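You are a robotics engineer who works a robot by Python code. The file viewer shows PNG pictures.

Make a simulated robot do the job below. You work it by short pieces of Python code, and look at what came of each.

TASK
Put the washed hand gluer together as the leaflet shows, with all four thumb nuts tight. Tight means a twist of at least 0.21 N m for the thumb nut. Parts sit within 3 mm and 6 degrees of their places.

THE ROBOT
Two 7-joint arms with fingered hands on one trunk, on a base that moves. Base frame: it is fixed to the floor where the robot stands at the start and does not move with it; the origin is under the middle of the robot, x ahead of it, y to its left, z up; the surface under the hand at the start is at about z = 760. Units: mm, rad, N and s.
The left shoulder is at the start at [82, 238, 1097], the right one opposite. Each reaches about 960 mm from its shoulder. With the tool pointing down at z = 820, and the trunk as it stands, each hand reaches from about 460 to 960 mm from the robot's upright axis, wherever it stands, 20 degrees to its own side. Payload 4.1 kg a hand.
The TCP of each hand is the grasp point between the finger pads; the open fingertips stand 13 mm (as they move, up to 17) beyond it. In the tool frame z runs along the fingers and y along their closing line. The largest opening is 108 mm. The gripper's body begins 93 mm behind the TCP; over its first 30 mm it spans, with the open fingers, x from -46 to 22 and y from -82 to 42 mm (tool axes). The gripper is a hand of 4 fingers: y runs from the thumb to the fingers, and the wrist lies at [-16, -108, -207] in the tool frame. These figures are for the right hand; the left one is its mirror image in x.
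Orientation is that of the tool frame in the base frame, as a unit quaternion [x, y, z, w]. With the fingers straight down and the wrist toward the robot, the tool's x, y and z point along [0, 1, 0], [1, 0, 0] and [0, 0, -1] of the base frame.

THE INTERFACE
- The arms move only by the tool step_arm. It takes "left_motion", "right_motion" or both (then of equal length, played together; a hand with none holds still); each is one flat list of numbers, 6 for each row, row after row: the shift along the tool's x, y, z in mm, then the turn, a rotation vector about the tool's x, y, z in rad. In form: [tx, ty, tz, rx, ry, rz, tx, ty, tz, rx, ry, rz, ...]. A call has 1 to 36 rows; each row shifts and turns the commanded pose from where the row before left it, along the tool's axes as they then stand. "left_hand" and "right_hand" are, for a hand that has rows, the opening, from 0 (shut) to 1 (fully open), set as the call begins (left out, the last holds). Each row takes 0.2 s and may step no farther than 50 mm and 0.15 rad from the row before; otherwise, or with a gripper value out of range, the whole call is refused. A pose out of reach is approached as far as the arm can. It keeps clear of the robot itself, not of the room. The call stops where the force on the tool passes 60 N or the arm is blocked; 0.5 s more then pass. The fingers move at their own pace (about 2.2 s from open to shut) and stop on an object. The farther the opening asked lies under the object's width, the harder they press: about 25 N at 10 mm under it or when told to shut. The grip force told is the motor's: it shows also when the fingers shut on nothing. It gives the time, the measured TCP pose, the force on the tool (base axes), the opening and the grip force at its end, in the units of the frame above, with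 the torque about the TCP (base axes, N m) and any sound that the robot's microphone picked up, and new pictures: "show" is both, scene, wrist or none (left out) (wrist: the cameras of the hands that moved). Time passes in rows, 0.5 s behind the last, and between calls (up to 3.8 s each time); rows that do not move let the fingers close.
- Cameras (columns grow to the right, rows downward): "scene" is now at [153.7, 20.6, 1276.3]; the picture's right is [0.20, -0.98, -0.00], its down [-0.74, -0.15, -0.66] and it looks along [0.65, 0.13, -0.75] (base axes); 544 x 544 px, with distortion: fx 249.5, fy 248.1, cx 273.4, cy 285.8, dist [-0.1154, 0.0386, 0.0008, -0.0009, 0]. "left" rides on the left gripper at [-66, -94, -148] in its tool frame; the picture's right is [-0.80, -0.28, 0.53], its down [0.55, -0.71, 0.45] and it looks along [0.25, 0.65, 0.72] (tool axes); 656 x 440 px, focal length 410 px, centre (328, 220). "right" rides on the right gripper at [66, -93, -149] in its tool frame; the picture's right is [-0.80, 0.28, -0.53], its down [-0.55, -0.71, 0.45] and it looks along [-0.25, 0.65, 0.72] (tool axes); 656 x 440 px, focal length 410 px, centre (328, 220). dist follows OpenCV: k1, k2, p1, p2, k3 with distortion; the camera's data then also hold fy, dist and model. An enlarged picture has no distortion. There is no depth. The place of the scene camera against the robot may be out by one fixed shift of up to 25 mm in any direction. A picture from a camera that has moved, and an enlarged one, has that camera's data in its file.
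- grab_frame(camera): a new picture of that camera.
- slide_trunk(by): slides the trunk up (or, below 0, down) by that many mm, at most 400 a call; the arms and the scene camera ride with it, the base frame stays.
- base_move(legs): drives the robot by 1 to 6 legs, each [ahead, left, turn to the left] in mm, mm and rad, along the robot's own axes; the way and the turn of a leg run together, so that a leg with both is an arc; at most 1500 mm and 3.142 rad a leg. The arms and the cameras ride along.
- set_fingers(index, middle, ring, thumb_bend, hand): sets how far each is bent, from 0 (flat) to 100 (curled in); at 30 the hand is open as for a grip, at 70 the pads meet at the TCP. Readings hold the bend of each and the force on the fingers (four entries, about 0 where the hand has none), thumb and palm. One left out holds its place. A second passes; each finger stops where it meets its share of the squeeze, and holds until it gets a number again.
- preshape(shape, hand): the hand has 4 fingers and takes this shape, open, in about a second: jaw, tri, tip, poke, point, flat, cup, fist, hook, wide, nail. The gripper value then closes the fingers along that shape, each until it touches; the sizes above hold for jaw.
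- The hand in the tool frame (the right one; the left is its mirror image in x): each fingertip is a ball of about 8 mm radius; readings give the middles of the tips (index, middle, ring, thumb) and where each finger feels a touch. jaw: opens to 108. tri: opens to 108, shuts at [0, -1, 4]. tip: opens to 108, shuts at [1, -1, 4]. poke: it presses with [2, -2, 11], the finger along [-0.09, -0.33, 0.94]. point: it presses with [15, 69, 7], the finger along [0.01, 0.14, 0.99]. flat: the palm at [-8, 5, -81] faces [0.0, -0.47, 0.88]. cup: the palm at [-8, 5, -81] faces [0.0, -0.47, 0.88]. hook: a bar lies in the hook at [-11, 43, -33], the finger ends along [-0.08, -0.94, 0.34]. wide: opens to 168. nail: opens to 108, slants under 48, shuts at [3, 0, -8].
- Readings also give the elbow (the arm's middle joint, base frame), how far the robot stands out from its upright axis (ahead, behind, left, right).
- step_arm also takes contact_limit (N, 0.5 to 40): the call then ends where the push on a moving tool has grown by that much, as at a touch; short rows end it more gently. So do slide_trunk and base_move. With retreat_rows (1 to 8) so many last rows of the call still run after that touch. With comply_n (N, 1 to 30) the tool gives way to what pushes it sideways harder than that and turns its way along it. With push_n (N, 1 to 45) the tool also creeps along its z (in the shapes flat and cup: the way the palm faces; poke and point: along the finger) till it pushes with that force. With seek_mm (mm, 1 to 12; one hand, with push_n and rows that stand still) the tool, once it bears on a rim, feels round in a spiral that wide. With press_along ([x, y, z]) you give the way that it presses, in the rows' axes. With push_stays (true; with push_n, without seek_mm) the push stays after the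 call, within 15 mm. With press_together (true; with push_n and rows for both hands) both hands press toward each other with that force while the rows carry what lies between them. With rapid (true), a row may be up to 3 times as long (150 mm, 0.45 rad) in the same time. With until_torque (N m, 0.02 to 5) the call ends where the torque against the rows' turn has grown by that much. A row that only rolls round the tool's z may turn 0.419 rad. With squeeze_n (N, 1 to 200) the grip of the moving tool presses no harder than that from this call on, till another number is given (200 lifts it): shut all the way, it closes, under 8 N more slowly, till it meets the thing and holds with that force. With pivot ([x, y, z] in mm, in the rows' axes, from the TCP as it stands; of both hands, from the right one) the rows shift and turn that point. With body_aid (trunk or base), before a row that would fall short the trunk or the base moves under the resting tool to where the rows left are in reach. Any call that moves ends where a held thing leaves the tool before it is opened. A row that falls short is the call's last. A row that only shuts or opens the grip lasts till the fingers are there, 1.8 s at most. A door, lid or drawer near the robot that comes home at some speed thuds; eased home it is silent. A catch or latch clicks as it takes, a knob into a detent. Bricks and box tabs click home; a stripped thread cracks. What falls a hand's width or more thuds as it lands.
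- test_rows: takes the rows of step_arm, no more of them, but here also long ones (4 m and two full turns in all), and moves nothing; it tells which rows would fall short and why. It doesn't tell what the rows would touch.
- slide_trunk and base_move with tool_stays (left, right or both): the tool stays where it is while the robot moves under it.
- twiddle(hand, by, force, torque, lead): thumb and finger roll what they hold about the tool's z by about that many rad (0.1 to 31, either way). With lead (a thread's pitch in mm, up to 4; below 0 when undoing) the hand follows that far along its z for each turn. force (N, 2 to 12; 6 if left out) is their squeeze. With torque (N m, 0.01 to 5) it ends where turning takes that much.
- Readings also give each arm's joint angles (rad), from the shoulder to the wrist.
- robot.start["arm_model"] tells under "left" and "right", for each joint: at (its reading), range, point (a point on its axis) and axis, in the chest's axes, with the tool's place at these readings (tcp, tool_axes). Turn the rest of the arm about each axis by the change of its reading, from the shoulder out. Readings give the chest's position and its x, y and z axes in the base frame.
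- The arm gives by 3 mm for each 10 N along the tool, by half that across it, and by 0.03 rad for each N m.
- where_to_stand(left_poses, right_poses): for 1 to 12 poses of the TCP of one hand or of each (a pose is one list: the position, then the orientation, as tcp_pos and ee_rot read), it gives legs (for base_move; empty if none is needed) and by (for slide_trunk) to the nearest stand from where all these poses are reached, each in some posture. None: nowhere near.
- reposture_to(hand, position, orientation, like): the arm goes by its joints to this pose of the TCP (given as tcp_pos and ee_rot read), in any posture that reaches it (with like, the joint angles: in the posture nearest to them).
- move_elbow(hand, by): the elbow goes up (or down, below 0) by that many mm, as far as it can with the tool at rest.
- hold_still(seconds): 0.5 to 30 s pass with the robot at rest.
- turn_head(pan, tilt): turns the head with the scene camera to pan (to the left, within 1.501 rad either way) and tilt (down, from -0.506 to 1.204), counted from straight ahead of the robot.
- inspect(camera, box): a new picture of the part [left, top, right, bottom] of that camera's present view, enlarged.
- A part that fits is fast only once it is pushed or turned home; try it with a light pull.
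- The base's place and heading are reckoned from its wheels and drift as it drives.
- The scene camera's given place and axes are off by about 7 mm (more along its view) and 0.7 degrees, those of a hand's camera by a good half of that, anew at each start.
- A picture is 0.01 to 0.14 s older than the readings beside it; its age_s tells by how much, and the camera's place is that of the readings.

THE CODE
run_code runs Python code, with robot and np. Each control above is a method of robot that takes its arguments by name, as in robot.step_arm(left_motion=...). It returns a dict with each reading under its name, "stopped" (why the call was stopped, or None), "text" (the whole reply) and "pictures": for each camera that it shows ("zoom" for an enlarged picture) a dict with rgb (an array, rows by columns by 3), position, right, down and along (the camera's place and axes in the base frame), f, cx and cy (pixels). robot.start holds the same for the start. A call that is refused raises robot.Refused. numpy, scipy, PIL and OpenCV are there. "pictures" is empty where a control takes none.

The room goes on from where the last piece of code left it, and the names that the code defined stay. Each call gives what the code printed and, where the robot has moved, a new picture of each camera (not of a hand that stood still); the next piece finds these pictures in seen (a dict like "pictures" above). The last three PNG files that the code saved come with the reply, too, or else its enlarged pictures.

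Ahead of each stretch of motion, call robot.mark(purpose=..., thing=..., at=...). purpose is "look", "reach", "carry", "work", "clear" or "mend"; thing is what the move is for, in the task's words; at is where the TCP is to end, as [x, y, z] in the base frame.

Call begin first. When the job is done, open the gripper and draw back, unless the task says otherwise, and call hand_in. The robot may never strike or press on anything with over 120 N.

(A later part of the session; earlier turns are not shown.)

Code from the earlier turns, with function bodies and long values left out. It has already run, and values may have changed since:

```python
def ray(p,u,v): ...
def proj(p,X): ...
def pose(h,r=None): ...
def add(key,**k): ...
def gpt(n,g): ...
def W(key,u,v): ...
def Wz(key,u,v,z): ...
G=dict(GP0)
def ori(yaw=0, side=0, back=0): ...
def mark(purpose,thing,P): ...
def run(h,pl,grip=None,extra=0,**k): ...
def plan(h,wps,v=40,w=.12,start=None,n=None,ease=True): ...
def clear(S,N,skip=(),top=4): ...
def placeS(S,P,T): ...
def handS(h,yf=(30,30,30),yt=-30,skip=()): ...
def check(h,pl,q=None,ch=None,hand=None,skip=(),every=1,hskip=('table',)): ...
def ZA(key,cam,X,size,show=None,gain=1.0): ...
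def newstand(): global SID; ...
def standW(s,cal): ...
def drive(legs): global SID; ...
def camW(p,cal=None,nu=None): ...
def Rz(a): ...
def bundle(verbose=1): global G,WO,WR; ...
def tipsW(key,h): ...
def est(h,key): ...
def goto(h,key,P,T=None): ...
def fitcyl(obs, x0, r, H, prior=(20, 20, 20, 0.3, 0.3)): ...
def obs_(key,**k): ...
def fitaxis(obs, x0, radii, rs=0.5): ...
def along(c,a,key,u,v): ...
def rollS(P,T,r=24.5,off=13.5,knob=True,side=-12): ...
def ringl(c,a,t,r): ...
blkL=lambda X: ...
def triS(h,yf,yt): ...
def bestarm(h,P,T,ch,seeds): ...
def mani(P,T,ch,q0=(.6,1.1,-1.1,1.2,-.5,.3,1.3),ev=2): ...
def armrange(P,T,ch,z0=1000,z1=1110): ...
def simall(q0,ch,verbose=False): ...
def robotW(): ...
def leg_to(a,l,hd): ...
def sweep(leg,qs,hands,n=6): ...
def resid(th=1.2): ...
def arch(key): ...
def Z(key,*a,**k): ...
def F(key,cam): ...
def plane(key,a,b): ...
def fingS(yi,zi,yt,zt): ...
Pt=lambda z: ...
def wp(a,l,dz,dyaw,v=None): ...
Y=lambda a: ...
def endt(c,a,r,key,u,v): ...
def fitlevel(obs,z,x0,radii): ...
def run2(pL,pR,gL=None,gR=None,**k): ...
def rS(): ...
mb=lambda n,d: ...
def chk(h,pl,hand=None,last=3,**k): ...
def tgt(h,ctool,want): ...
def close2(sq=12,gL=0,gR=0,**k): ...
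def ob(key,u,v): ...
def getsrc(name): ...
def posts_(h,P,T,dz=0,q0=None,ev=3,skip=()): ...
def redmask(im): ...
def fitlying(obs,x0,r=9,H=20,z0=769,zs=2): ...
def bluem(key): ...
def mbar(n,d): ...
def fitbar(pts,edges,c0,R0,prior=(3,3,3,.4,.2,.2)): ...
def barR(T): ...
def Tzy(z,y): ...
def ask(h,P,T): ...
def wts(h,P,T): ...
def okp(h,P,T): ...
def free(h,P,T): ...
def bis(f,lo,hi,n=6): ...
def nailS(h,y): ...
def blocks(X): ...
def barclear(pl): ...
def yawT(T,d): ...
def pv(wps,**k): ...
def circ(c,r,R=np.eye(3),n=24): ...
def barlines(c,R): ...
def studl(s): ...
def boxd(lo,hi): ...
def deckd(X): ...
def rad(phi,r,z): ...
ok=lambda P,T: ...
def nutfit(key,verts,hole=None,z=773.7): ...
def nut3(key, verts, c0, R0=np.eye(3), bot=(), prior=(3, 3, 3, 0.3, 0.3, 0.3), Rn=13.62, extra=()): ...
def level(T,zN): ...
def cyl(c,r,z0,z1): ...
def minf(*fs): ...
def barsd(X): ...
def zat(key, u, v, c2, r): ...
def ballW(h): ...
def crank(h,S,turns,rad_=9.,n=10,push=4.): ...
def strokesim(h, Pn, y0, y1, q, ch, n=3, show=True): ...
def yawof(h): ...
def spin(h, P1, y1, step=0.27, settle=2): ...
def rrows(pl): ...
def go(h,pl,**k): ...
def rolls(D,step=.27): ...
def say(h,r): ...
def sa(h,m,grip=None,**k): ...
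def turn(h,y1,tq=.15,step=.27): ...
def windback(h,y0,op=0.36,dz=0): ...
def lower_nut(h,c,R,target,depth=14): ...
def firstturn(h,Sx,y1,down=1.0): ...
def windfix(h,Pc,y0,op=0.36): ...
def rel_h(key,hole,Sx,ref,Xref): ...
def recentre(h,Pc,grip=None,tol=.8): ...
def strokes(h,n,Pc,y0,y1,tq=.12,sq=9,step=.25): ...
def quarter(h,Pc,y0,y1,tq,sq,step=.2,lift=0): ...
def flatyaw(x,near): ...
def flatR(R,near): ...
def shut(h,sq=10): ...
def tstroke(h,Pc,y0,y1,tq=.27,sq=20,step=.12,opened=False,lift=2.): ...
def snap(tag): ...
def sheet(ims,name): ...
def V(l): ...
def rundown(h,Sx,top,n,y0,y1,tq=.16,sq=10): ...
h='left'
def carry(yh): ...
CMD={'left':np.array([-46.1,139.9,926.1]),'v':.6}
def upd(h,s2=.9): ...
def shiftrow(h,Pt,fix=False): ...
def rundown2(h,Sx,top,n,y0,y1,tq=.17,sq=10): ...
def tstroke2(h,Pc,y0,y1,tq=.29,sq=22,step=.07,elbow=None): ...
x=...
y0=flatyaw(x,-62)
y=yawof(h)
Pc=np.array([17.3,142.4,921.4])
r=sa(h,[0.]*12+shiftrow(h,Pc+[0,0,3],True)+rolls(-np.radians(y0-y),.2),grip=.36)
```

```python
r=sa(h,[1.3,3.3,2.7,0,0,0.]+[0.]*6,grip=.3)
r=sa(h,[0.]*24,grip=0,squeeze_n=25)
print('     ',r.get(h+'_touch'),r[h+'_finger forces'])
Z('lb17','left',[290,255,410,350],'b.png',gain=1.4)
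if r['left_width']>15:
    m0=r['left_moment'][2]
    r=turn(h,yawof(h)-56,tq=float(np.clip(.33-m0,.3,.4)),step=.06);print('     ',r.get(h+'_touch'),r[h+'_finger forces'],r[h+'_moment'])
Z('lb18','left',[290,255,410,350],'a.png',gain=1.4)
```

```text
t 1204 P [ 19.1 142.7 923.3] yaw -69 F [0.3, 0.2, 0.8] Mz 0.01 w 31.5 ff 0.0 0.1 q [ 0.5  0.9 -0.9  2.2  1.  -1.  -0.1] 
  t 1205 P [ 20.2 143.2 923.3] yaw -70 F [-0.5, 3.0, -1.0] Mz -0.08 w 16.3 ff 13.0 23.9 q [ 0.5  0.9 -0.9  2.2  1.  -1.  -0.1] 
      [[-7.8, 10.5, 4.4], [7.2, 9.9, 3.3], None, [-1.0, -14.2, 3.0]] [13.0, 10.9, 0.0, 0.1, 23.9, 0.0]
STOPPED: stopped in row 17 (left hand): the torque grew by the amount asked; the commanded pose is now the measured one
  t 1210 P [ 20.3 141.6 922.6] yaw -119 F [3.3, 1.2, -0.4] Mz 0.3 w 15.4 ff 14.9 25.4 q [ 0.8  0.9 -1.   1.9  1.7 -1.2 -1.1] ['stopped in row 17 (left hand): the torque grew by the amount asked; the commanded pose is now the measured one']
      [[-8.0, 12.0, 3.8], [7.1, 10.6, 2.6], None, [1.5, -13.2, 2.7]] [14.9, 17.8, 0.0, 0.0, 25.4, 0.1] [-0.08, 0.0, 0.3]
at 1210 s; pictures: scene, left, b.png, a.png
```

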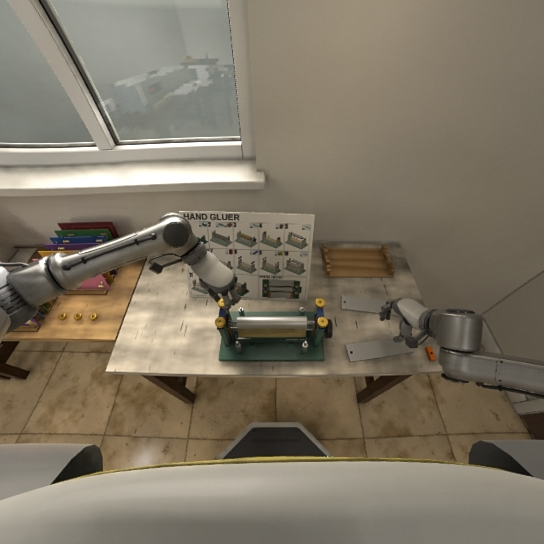

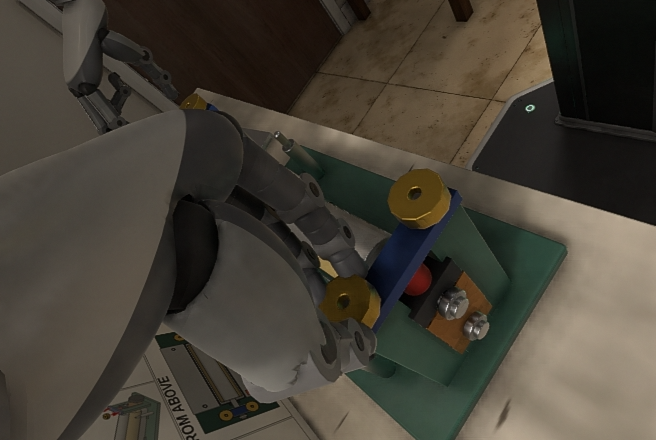

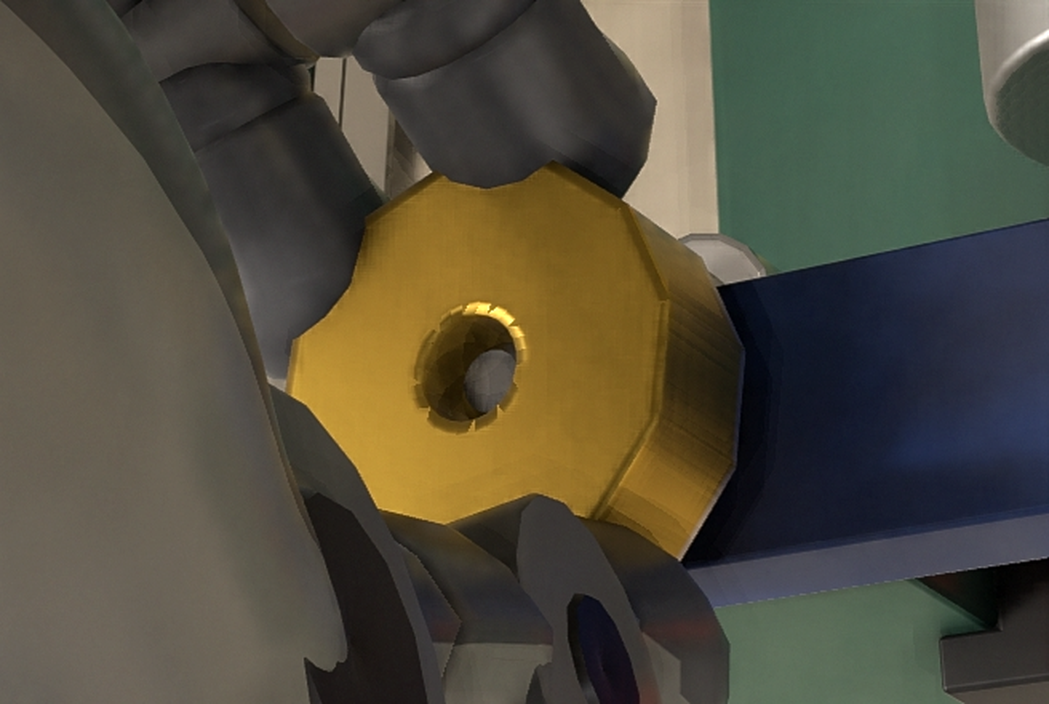

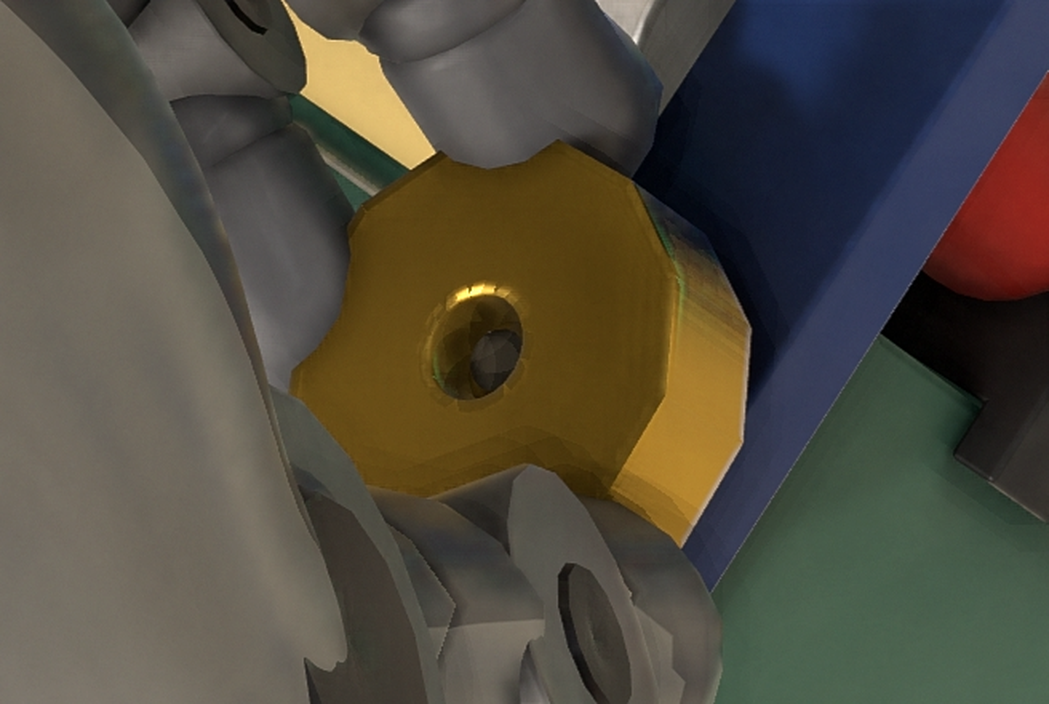

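```python
print(getsrc('handS'));
for n in ['fing','thumbS','fchain','finger']:
    try:print(getsrc(n))
    except Exception as e:pass
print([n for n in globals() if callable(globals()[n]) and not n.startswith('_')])
print({k:round(float(v),2) for k,v in G.items()})
```

```text
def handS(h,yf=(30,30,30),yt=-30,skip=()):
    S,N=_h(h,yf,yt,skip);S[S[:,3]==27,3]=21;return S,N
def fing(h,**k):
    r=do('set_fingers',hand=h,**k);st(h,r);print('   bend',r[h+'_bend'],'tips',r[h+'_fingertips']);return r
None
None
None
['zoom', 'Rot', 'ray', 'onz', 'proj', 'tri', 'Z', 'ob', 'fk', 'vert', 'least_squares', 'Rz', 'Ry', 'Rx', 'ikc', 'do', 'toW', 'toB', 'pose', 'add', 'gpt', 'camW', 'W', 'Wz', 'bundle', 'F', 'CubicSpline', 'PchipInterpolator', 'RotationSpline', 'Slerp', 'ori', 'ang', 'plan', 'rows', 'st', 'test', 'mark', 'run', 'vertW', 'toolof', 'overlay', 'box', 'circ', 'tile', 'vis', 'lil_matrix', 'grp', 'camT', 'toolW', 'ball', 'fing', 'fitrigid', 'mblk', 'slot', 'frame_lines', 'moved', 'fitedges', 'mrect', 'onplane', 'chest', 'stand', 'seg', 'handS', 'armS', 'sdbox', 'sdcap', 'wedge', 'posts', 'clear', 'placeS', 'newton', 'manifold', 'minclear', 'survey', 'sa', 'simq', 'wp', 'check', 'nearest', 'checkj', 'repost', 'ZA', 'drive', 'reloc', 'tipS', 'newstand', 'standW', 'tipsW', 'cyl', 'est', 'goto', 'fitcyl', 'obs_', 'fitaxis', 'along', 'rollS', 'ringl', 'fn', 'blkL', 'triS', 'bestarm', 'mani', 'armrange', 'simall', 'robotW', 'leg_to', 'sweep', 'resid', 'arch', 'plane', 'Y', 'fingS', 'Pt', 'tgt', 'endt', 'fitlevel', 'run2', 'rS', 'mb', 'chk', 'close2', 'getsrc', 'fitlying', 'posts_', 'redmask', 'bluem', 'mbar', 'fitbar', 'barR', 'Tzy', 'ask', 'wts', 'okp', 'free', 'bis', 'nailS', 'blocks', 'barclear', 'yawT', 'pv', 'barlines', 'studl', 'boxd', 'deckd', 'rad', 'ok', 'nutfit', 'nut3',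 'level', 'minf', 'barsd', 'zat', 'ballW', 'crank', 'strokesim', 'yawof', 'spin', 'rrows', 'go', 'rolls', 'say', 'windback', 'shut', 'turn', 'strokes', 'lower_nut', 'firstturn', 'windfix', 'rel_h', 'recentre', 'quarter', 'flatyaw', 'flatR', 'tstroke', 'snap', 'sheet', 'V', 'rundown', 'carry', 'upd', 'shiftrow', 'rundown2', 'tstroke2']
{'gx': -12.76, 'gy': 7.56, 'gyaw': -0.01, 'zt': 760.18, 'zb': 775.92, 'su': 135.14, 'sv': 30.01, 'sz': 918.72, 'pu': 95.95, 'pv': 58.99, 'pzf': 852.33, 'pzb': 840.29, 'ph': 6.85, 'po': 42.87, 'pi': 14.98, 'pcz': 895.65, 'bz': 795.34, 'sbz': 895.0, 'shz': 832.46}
at 1210 s; pictures: none, as the robot has not moved
```

```python
for n in ['fingS','nailS','tipS','fitbar','mbar','fitrigid','overlay','run2','test']:
    try:
        s=getsrc(n);print(s if s else n+' none')
    except Exception as e:print(n,'ERR')
S_,N_=handS('right',(61,61,61),-61)
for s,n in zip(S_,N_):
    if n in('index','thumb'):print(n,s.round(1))
```

```text
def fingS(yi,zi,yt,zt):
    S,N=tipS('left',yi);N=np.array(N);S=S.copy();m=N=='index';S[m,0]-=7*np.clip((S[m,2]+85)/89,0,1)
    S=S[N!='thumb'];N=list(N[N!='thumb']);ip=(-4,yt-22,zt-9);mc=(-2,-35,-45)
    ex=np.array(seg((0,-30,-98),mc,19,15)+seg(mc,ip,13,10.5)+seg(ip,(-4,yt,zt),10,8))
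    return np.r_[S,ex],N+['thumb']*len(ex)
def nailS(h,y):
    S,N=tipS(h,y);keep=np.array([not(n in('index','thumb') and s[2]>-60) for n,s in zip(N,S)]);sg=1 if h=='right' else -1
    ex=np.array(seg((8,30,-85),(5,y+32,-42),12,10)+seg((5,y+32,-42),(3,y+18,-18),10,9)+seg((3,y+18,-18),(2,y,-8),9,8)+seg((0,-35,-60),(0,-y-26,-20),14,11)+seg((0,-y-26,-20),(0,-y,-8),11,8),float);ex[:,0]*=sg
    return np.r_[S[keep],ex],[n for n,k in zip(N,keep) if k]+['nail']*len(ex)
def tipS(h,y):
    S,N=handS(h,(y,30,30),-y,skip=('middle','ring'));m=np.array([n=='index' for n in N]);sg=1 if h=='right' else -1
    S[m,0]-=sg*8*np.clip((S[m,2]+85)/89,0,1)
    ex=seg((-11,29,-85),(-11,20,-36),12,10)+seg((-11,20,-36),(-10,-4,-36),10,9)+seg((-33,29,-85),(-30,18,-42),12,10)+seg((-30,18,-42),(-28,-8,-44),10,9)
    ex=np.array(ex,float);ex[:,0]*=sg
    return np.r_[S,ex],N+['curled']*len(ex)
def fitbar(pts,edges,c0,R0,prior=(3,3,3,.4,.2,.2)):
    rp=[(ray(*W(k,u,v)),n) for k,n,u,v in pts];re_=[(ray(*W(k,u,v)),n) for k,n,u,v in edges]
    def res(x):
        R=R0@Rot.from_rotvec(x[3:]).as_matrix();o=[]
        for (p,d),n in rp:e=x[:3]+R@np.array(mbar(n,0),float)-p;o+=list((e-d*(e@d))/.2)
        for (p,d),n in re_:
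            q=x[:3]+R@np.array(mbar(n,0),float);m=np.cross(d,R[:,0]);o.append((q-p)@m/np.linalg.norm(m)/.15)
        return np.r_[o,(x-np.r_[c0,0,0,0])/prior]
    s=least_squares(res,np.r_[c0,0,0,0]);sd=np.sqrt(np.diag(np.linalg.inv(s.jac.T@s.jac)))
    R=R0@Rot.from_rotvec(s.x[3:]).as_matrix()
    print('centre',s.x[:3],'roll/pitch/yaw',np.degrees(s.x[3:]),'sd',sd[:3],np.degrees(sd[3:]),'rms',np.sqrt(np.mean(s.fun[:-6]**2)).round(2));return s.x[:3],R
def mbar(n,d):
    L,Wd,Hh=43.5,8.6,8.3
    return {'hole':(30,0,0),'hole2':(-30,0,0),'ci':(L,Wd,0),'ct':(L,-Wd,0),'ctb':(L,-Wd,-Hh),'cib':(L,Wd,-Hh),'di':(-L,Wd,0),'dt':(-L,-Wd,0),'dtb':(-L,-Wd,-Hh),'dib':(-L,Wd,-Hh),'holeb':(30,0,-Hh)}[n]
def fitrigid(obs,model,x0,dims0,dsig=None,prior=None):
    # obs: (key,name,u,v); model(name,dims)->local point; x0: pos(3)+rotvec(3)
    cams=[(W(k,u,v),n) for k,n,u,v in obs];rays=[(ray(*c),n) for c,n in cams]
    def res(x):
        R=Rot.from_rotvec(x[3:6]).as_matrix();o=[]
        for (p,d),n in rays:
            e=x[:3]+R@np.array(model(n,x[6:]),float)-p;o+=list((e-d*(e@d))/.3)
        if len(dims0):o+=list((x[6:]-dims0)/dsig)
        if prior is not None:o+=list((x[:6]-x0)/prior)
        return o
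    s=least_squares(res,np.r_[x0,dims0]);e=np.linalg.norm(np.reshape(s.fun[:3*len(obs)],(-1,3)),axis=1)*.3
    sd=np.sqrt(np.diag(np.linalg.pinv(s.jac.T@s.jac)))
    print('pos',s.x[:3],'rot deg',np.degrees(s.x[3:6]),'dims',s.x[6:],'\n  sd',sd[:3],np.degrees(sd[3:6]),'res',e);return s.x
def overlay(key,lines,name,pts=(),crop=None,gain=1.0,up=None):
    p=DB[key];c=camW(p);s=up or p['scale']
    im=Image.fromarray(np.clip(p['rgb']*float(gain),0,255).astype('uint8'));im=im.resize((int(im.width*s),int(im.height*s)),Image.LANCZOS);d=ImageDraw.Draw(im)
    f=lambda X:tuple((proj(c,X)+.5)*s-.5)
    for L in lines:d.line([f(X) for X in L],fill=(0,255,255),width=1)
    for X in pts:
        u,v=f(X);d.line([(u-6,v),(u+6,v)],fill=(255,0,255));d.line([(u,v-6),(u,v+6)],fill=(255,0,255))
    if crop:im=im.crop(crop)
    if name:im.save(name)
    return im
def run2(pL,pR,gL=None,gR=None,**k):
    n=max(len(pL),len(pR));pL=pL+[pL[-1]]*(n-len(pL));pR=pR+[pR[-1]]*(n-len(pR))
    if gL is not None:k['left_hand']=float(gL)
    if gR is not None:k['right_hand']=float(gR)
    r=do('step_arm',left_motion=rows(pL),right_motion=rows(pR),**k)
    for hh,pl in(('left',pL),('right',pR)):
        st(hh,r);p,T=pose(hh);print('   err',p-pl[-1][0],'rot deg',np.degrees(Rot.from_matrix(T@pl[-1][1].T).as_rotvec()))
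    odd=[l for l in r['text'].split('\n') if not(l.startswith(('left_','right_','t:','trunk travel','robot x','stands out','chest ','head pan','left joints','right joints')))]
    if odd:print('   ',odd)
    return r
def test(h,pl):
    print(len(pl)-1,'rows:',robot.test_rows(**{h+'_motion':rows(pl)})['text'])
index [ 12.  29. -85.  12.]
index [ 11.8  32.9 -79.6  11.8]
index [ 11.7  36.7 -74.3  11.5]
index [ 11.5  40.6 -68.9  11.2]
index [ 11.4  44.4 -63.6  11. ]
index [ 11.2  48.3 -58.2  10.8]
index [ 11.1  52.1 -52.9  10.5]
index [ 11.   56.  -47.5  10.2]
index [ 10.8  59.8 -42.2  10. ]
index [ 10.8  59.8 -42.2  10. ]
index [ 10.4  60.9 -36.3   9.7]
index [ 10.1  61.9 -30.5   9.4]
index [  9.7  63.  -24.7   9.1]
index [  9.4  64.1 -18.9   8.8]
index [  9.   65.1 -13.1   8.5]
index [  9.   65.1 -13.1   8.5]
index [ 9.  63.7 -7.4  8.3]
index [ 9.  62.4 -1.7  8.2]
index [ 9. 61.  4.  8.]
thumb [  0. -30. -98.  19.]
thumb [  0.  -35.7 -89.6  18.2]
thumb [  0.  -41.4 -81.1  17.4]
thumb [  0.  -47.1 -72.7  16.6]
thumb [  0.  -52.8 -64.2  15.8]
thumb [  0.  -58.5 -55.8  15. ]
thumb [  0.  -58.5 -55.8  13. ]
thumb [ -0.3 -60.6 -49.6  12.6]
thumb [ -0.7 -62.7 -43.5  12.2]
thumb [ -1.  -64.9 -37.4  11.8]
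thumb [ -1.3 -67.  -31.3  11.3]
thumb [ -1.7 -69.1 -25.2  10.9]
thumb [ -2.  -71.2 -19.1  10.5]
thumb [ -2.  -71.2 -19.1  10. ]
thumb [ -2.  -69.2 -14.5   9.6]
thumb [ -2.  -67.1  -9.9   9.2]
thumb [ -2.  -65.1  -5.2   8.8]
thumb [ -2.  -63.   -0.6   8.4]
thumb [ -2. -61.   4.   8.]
at 1210 s; pictures: none, as the robot has not moved
```

```python
def camat(h,P,T):
    if h=='left':o=[-66,-94,-148];rt=[-.8,-.28,.53];dn=[.55,-.71,.45];al=[.25,.65,.72]
    else:o=[66,-93,-149];rt=[-.8,.28,-.53];dn=[-.55,-.71,.45];al=[-.25,.65,.72]
    return dict(position=np.array(P,float)+T@np.array(o,float),right=T@np.array(rt),down=T@np.array(dn),along=T@np.array(al),f=410,cx=328,cy=220,cam=h)
for P_,yw in(([70,250,965],-75),([60,250,965],-60),([70,240,965],-50),([80,230,965],-45)):
    c_=camat('left',P_,ori(yw));print(P_,yw,c_['position'].round(),[proj(c_,gpt('pin_'+n,G)).round().tolist() for n in('LF','RF','LB','RB')])
    H,HN=triS('left',61,61);print('   ',clear(placeS(H,np.array(P_,float),ori(yw)),HN,('table',),2))
```

```text
[70, 250, 965] -75 [ -18.  324. 1113.] [[567.0, 103.0], [491.0, -30.0], [417.0, 176.0], [386.0, 42.0]]
    [(65, 'index', 'nuts'), (72, 'index', 'bars')]
[60, 250, 965] -60 [ -44.  298. 1113.] [[631.0, 127.0], [596.0, -56.0], [451.0, 170.0], [458.0, 11.0]]
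    [(70, 'index', 'nuts'), (77, 'index', 'bars')]
[70, 240, 965] -50 [ -41.  270. 1113.] [[713.0, 165.0], [712.0, -67.0], [495.0, 180.0], [532.0, -4.0]]
    [(82, 'index', 'nuts'), (88, 'index', 'bars')]
[80, 230, 965] -45 [ -33.  250. 1113.] [[769.0, 203.0], [793.0, -64.0], [523.0, 196.0], [579.0, -5.0]]
    [(92, 'index', 'nuts'), (93, 'middle', 'leaflet')]
at 1210 s; pictures: none, as the robot has not moved
```

```python
for P_,yw,bk in(([60,225,965],-75,15),([55,225,970],-70,15),([60,215,975],-72,12),([45,225,970],-65,18)):
    T_=ori(yw,0,bk);c_=camat('left',P_,T_);print(P_,yw,c_['position'].round(),[proj(c_,gpt('pin_'+n,G)).round().tolist() for n in('LF','RF','LB','RB')])
    H,HN=triS('left',61,61);print('   ',clear(placeS(H,np.array(P_,float),T_),HN,('table',),2))
h='left';P,T=pose(h)
PL=np.array([58,228,972.]);TL=ori(-71,0,15)
pl=plan(h,[(P+[0,0,24],ori(-116),14),([35,185,965],ori(-92,0,7),35),(PL,TL,35)],w=.12)
Q=chk(h,pl,hand=triS(h,30,30))
```

```text
[60, 225, 965] -75 [ -37.  333. 1084.] [[600.0, 178.0], [525.0, 58.0], [442.0, 249.0], [423.0, 124.0]]
    [(60, 'index', 'nuts'), (67, 'thumb', 'nuts')]
[55, 225, 970] -70 [ -51.  324. 1089.] [[618.0, 190.0], [554.0, 55.0], [451.0, 252.0], [443.0, 119.0]]
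    [(65, 'index', 'nuts'), (71, 'thumb', 'nuts')]
[60, 215, 975] -72 [ -41.  311. 1100.] [[616.0, 192.0], [542.0, 52.0], [449.0, 255.0], [433.0, 117.0]]
    [(66, 'index', 'nuts'), (72, 'thumb', 'nuts')]
[45, 225, 970] -65 [ -72.  320. 1082.] [[632.0, 210.0], [584.0, 63.0], [458.0, 261.0], [466.0, 125.0]]
    [(65, 'index', 'nuts'), (71, 'thumb', 'nuts')]
left 12 rows; min lim 0.46 min clear [(3, 'thumb', 'nuts', '0'), (7, 'thumb', 'nuts', '1')] q_end [ 0.47  1.2  -0.73  2.06  1.68 -0.69 -0.65]
at 1210 s; pictures: none, as the robot has not moved
```

```python
PL=np.array([66,222,972.]);TL=ori(-76,0,15)
pl=plan(h,[(P+[0,0,24],ori(-116),14),([38,180,965],ori(-95,0,7),35),(PL,TL,35)],w=.12)
mark('clear','thumb nut',PL)
r=run(h,[pl[0]]*3+pl,grip=1.0,squeeze_n=200)
print(r['left_fingertips'],r['left_bend'])
Z('lh1','left',[190,90,490,440],'a.png',gain=1.5)
ZA('lh2','scene',PL+[0,0,25],80,'b.png',1.3)
```

```text
left t 1216.1 P [ 66.15 220.67 973.3 ] F [0.88 0.48 0.2 ] M [ 0.   -0.01 -0.02] w 104.4 grip 0.0 ff [0.1, 0.1, 0.0, 0.0, 0.1, 0.1]
   q [0.517, 1.143, -0.71, 1.979, 1.787, -0.799, -0.798] elbow [-243.79  558.37 1205.3 ] chest z 1333.8
   err [ 0.15 -1.33  1.3 ] rot deg [-0.16 -0.   -0.9 ]
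    ["left joints allow a turn about the tool's z of: [2.967, -2.269]"]
[[-9.4, 61.7, 4.4], [10.0, 62.2, 3.8], [27.2, -6.8, -60.6], [6.7, -61.0, 2.8]] [30.0, 30.0, 95.0, 33.0]
at 1216 s; pictures: scene, left, a.png, b.png
```

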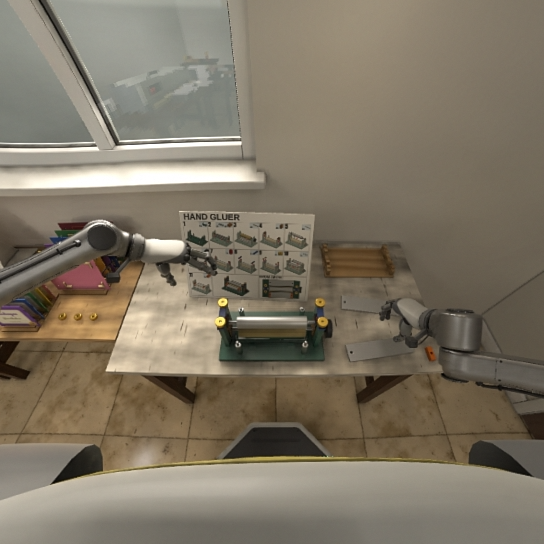

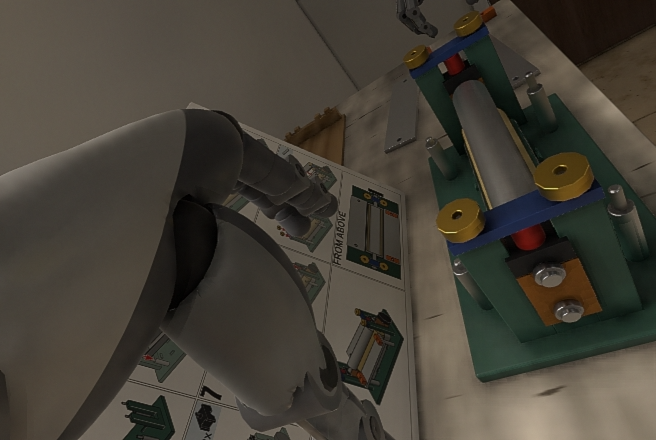

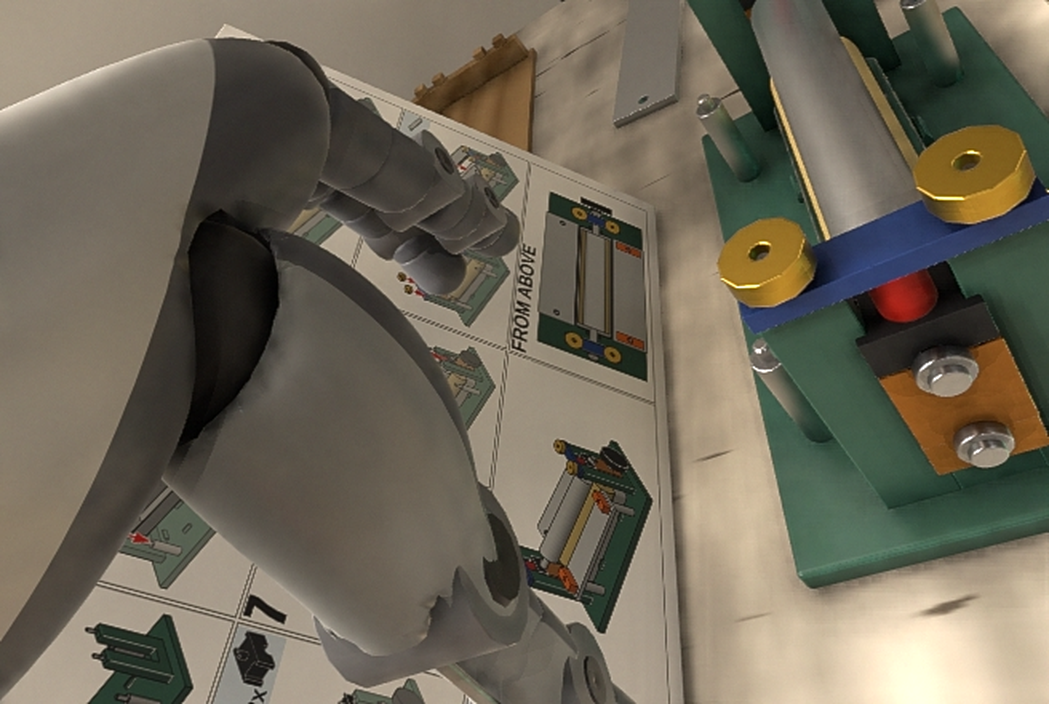

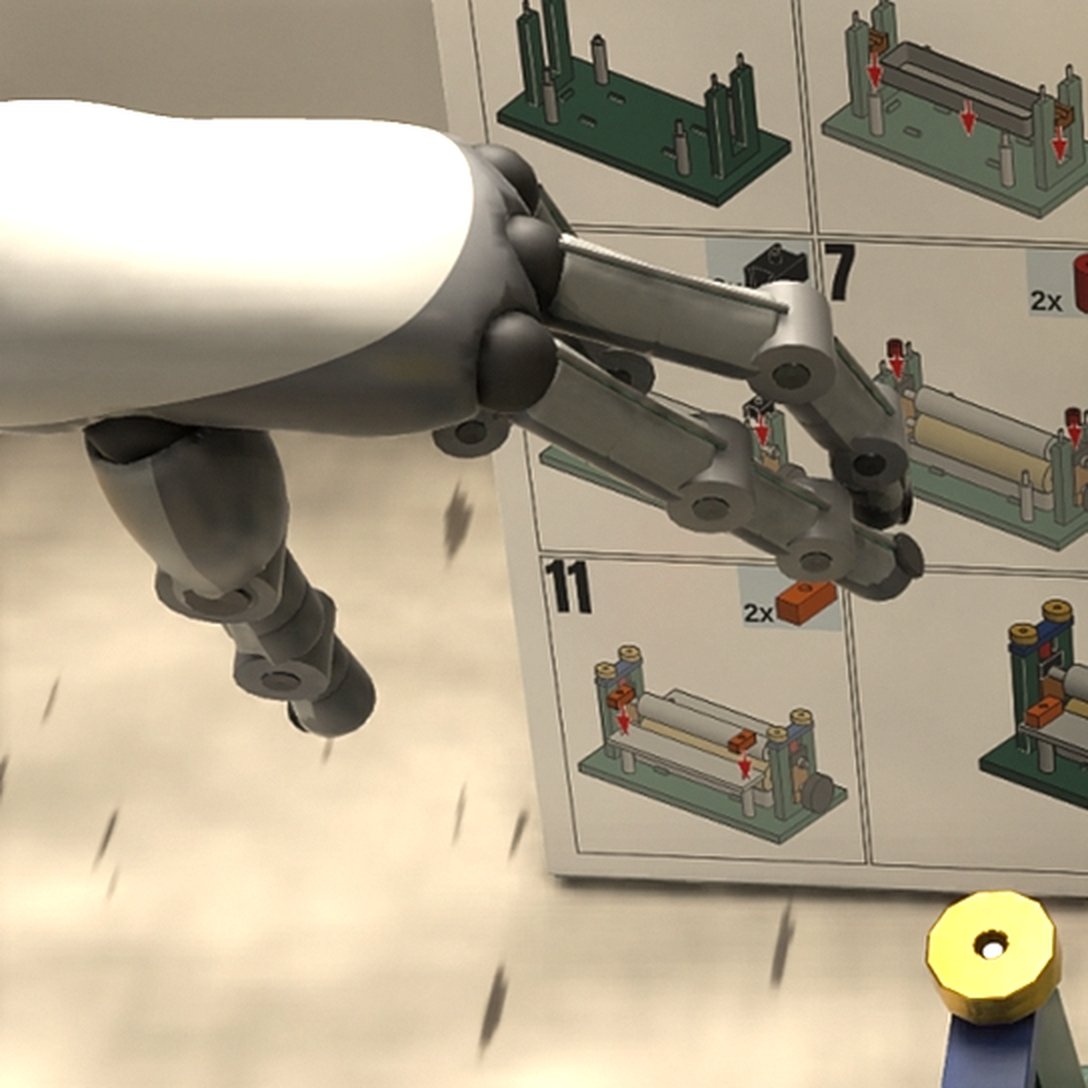

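```python
Z('lv1','left',[325,175,425,290],'a.png',gain=1.7)
Z('lv2','left',[335,300,425,410],'b.png',gain=1.7)
Z('lv3','scene',[255,250,312,300],'c.png',gain=1.2)
```

```text
at 1216 s; pictures: a.png, b.png, c.png
```

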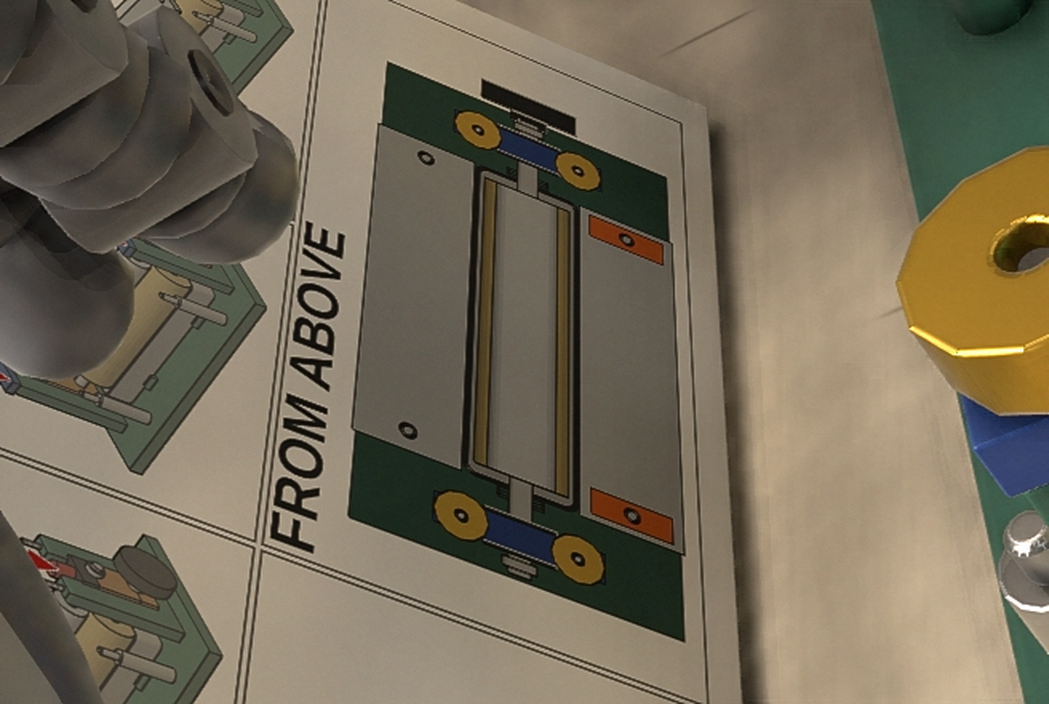

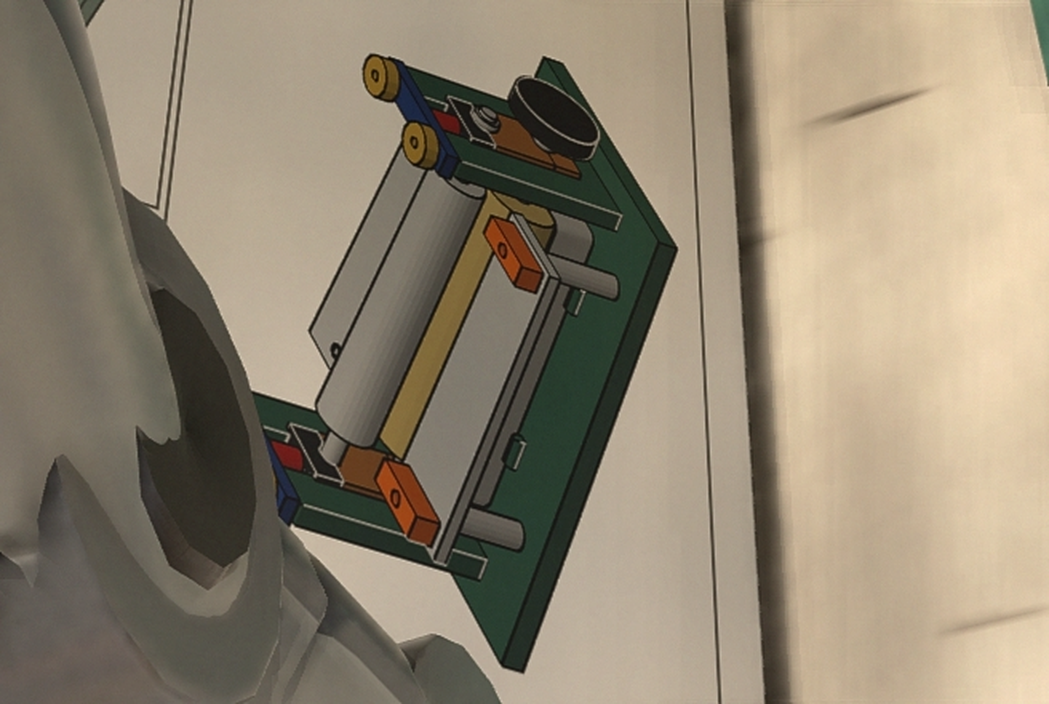

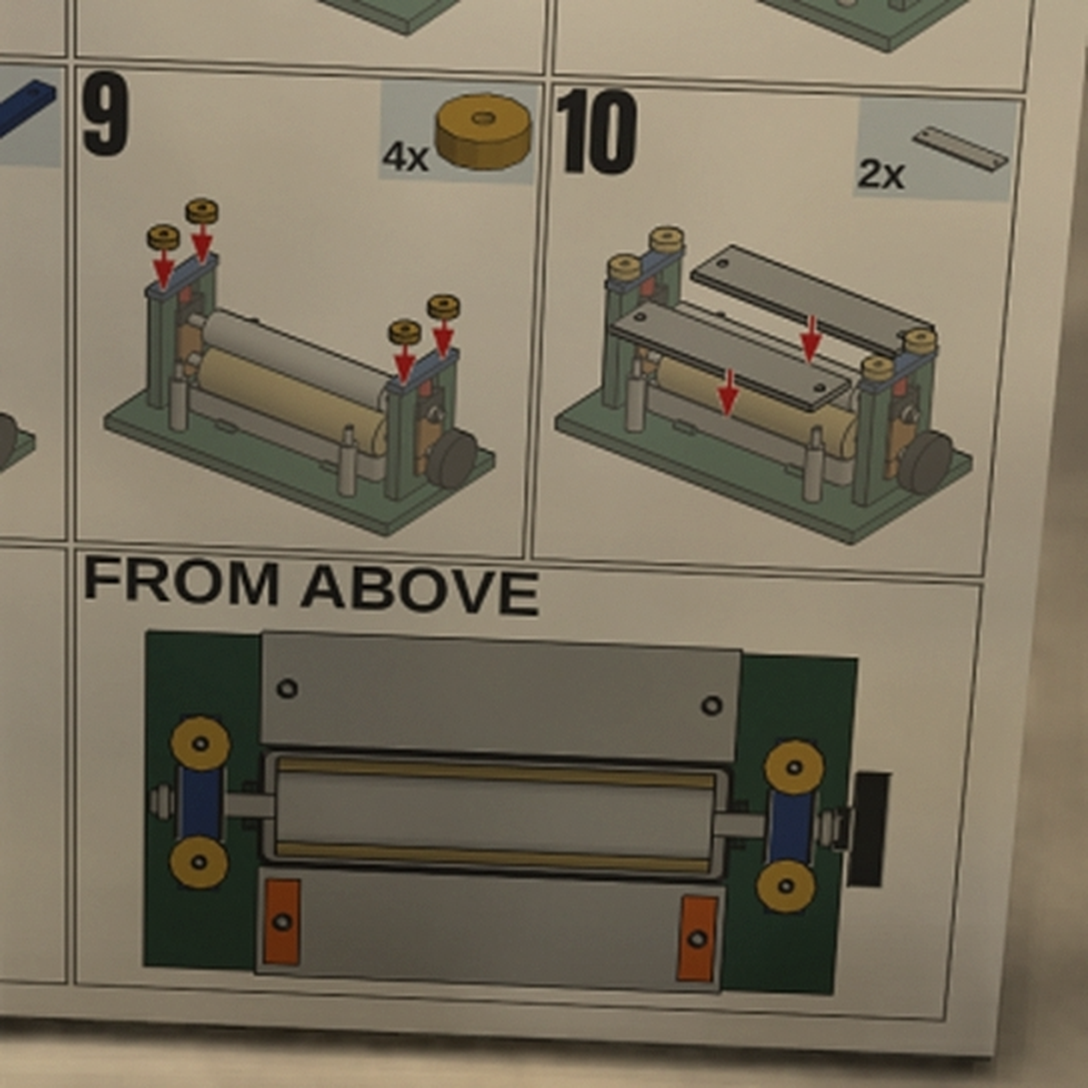

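```python
P,T=pose('left')
def onx(key,u,v,x,P,T):
    p,d=ray(*W(key,u,v));p=T.T@(p-P);d=T.T@d;return (p+d*(x-p[0])/d[0]).round(1)
for n,u,v,x in[('idx MCP',515,360,-12),('idx PIP',712,510,-20.5),('idx DIP',815,562,-19),('idx tip',875,560,-9.4),('nail',908,553,-9.4),('mid PIP',793,376,1),('mid DIP',870,464,1),('mid tip',878,492,10),('th MCP',215,600,-8),('th IP',280,682,-4),('th tip',338,698,6.7),('th nail',295,718,6.7)]:print(n,onx('lh2',u,v,x,P,T))
```

```text
idx MCP [-12.   31.9 -85.9]
idx PIP [-20.5  46.1 -40.2]
idx DIP [-19.   54.8 -14.7]
idx tip [-9.4 60.9  1.6]
nail [-9.4 67.5  3.1]
mid PIP [  1.   67.4 -44.8]
mid DIP [  1.   68.7 -14.4]
mid tip [10.  62.6  3.7]
th MCP [ -8.  -52.1 -52.1]
th IP [ -4.  -59.3 -20.3]
th tip [  6.7 -60.4   1.5]
th nail [  6.7 -71.1   2.6]
at 1216 s; pictures: none, as the robot has not moved
```

```python
Z('pl1','scene',[335,285,425,365],'a.png',gain=1.1)
Z('pl2','left',[375,70,445,160],'b.png',gain=1.8)
Z('ro1','left',[420,70,570,210],'c.png',gain=1.8)
```

```text
at 1216 s; pictures: a.png, b.png, c.png
```

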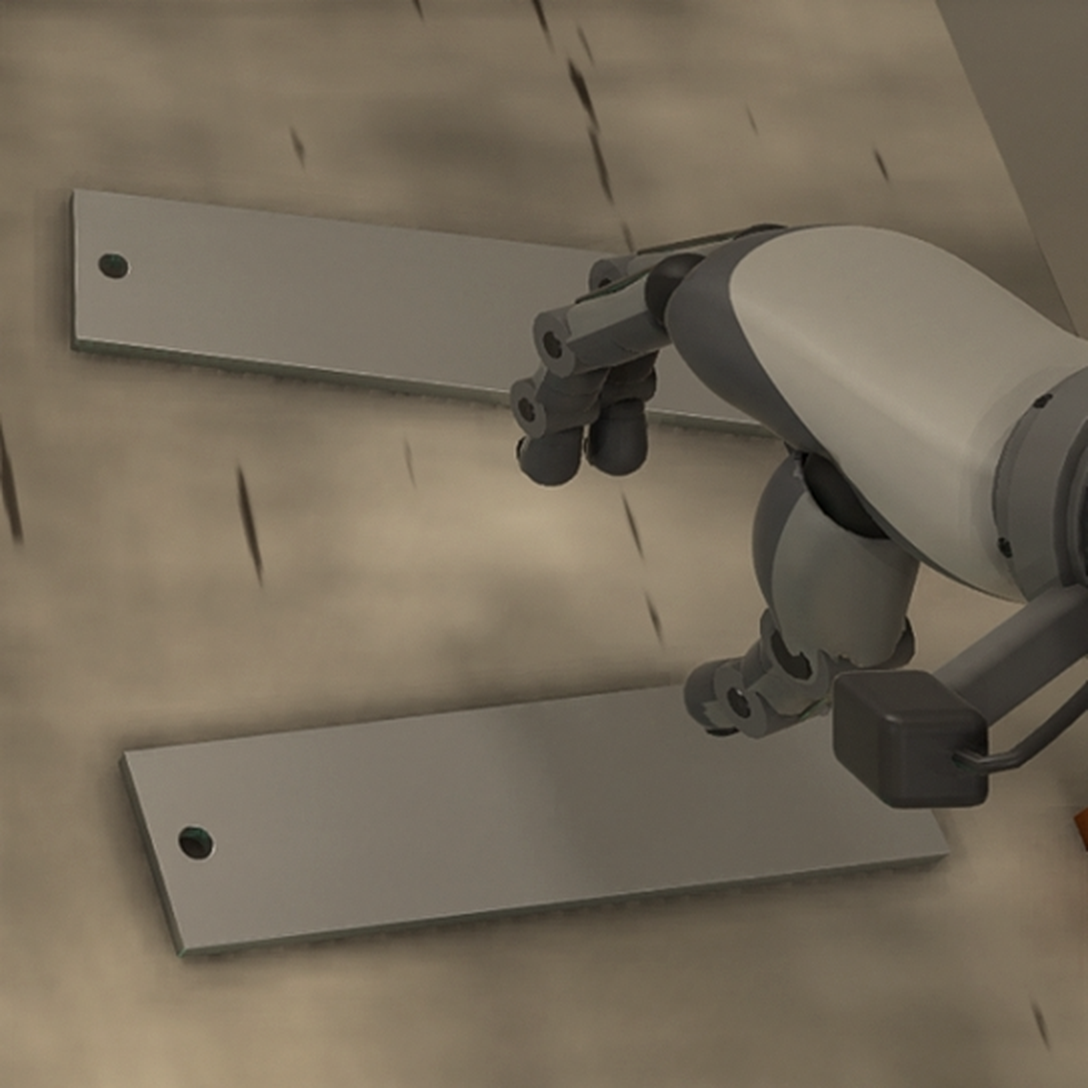

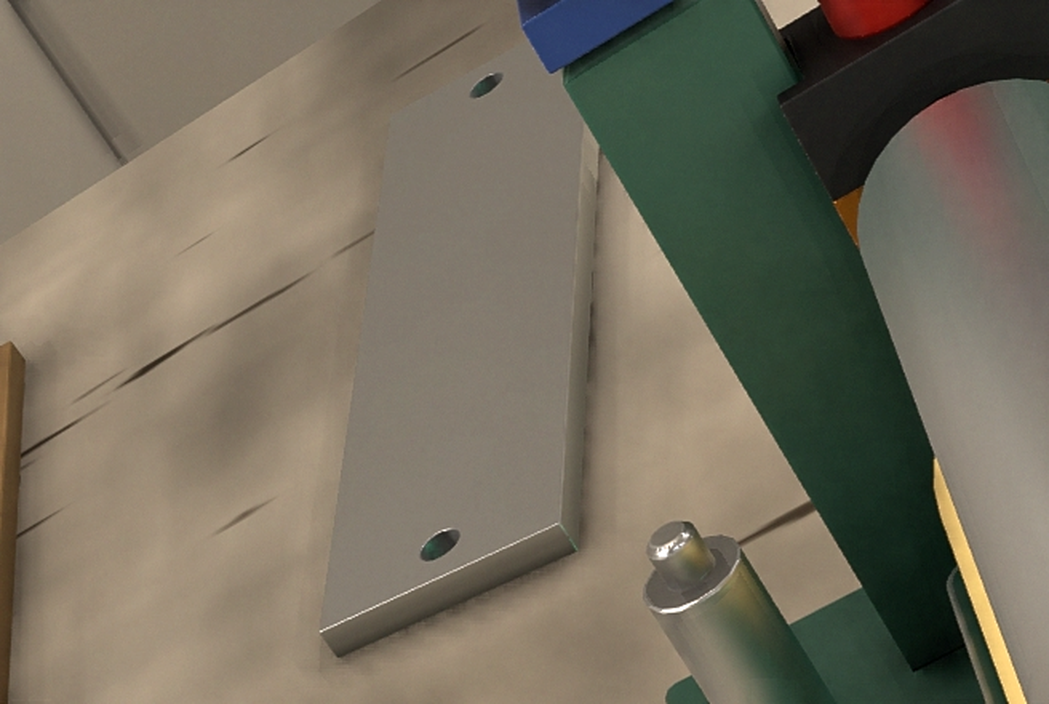

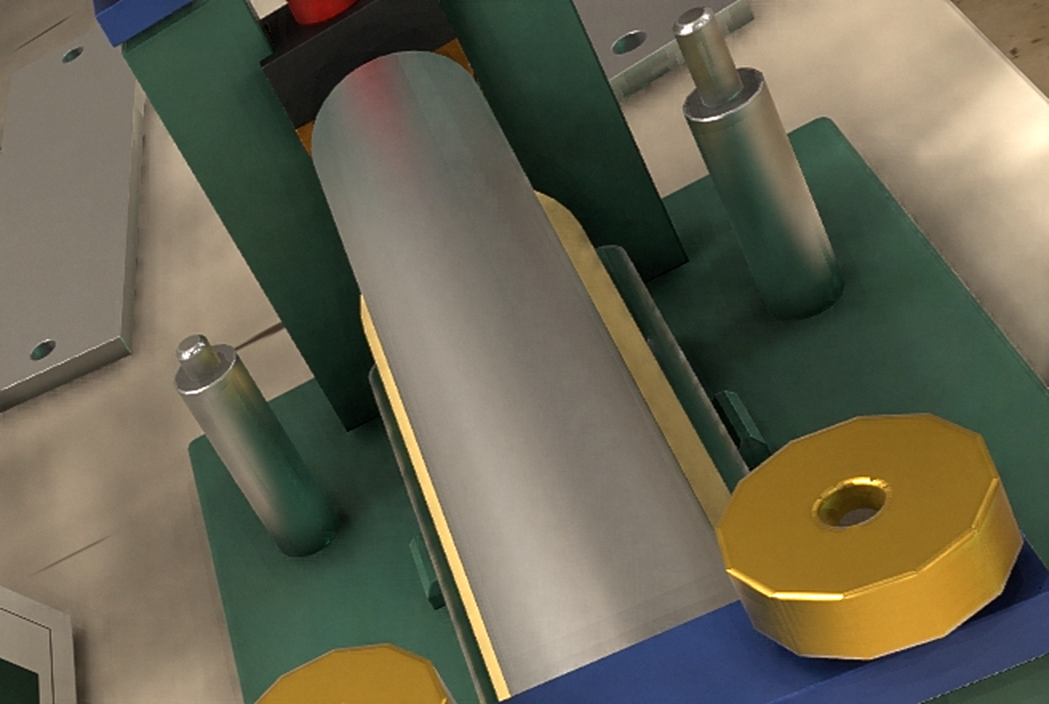

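```python
add('ro1',pin_RF=(693,19),pin_RB=(191,345),psh_RF=(724,95),psh_RB=(206,369));add('pl2',pin_RB=(671,537))
bundle(0)
w=lambda k,u,v,z=767.4:Wz(k,u,v,z)
A,B,C_=w('pl1',124,752),w('pl1',184,950),w('pl1',949,852);print('p2',A,B,C_,np.linalg.norm(A-B),np.linalg.norm(B-C_),'hole',w('pl1',196,842),np.linalg.norm(w('pl1',178,842)-w('pl1',214,842)))
A,B=w('pl1',75,189),w('pl1',75,339);print('p1',A,B,np.linalg.norm(A-B),w('pl1',114,265),np.linalg.norm(w('pl1',99,265)-w('pl1',129,265)))
print('p1 left cam',w('pl2',320,632),w('pl2',560,524),w('pl2',440,545),w('pl2',486,85),np.linalg.norm(w('pl2',420,555)-w('pl2',459,535)))
print('pin dia',np.linalg.norm(w('pl2',648,552,838)-w('pl2',696,531,838)),np.linalg.norm(w('ro1',675,35,850)-w('ro1',714,17,850)))
Rg=Rz(G['gyaw']);g0=np.array([G['gx'],G['gy'],0])
def tang(key,u,v,axis):
    p,d=ray(*W(key,u,v));p=Rg.T@(p-g0);d=Rg.T@d;n=np.array([d[2],-d[0]]);n/=np.linalg.norm(n);return round(float((np.array([axis[0],axis[1]])-p[[0,2]])@n),2)
print([tang('ro1',u,v,(0,859)) for u,v in[(330,210),(360,293),(510,695),(490,112),(535,191),(715,525)]])
print([tang('lf3',u,v,(0,859)) for u,v in[(270,270),(256,360),(210,700),(541,280),(535,340),(506,700)]])
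```

```text
p2 [ -48.53 -224.94  767.4 ] [-104.1  -231.04  767.4 ] [ -79.16 -445.21  767.4 ] 55.90175994644963 215.62114272346412 hole [ -74.49 -240.02  767.4 ] 9.856111953391983
p1 [ 139.09 -243.01  767.4 ] [  84.18 -233.71  767.4 ] 55.69589106081005 [ 110.66 -250.4   767.4 ] 9.372890790039778
p1 left cam [ 140.07 -243.53  767.4 ] [  85.31 -234.5   767.4 ] [ 111.02 -250.88  767.4 ] [  81.44 -441.68  767.4 ] 9.108097989901013
pin dia 7.791337056363395 7.574128654797246
[17.82, 17.83, 17.24, -18.1, -18.68, -19.22]
[18.24, 18.33, 17.8, -17.92, -17.81, -18.07]
at 1216 s; pictures: none, as the robot has not moved
```

```python
h='right';P,T=pose(h)
c1=np.array([96.2,-345.9,767.4]);yp=-8.74
Tg=ori(yp-5.4);Pg=c1-Tg@np.array([-3.7,-31,0]);Pg[2]=773.
print(Pg)
pl=plan(h,[(Pg+[-30,0,60],ori(-8),45),(Pg+[0,0,24],Tg,30)],w=.1)
Q=chk(h,pl,hand=triS(h,61,61))
# carry check
Tp=ori(-6);cR=(gpt('pin_LB',G)+gpt('pin_RB',G))/2;Pp=cR-Tp@np.array([-3.7,-31,0])+[0,0,12];print(cR,Pp)
pl2=plan(h,[(Pg+[0,0,30],Tg),([Pp[0]+15,-280,880],ori(-10)),([Pp[0]+12,-120,890],Tp),(Pp+[10,0,25],Tp),(Pp,Tp)],start=(Pg,Tg))
H=triS(h,5,66)
Q2=check(h,pl2,q=Q[-1],hand=H,every=2)
```

```text
[ 127.16 -349.89  773.  ]
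right 8 rows; min lim 0.32 min clear [(35, 'index', 'rack', '7'), (43, 'index', 'rack', '6')] q_end [ 0.47  0.93 -1.11  1.66  0.19 -0.94  1.47]
[ 46.23   6.98 840.23] [ 77.45   7.42 852.23]
0 [ 127. -350.  773.] [ 0.47  0.93 -1.11  1.66  0.19 -0.94  1.47] lim4 0.85 el [-243. -521. 1124.] (127, 'wrist', 'knob') (26, 'thumb', 'rack') SHORT
2 [ 124. -346.  821.] [ 0.5   1.   -1.1   1.8   0.25 -1.02  1.46] lim4 0.71 el [-241. -538. 1150.] (153, 'wrist', 'nuts') (51, 'thumb', 'rack') SHORT
4 [  97. -300.  872.] [ 0.53  1.03 -1.1   2.02  0.27 -1.19  1.47] lim4 0.49 el [-237. -544. 1164.] (155, 'wrist', 'nuts') (108, 'cam', 'nuts') SHORT
6 [  91. -228.  886.] [ 0.59  0.91 -1.14  2.07  0.25 -1.35  1.49] lim4 0.44 el [-206. -511. 1142.] (131, 'wrist', 'nuts') (80, 'index', 'knob') SHORT
8 [  90. -154.  890.] [ 0.66  0.76 -1.19  2.05  0.23 -1.47  1.51] lim4 0.46 el [-172. -460. 1118.] (118, 'wrist', 'nuts') (43, 'thumb', 'leaflet') SHORT
10 [ 89. -79. 889.] [ 0.72  0.58 -1.23  1.98  0.21 -1.56  1.54] lim6 0.45 el [-142. -400. 1100.] (123, 'wrist', 'nuts') (22, 'thumb', 'leaflet') SHORT
12 [ 88.  -5. 883.] [ 0.77  0.4  -1.28  1.85  0.2  -1.61  1.58] lim6 0.39 el [-122. -332. 1087.] (116, 'fore', 'nuts') (23, 'thumb', 'leaflet') SHORT
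14 [ 77.   7. 852.] [ 0.75  0.37 -1.32  1.79  0.15 -1.58  1.61] lim6 0.43 el [-132. -321. 1074.] (95, 'fore', 'nuts') (18, 'thumb', 'leaflet') SHORT
at 1216 s; pictures: none, as the robot has not moved
```

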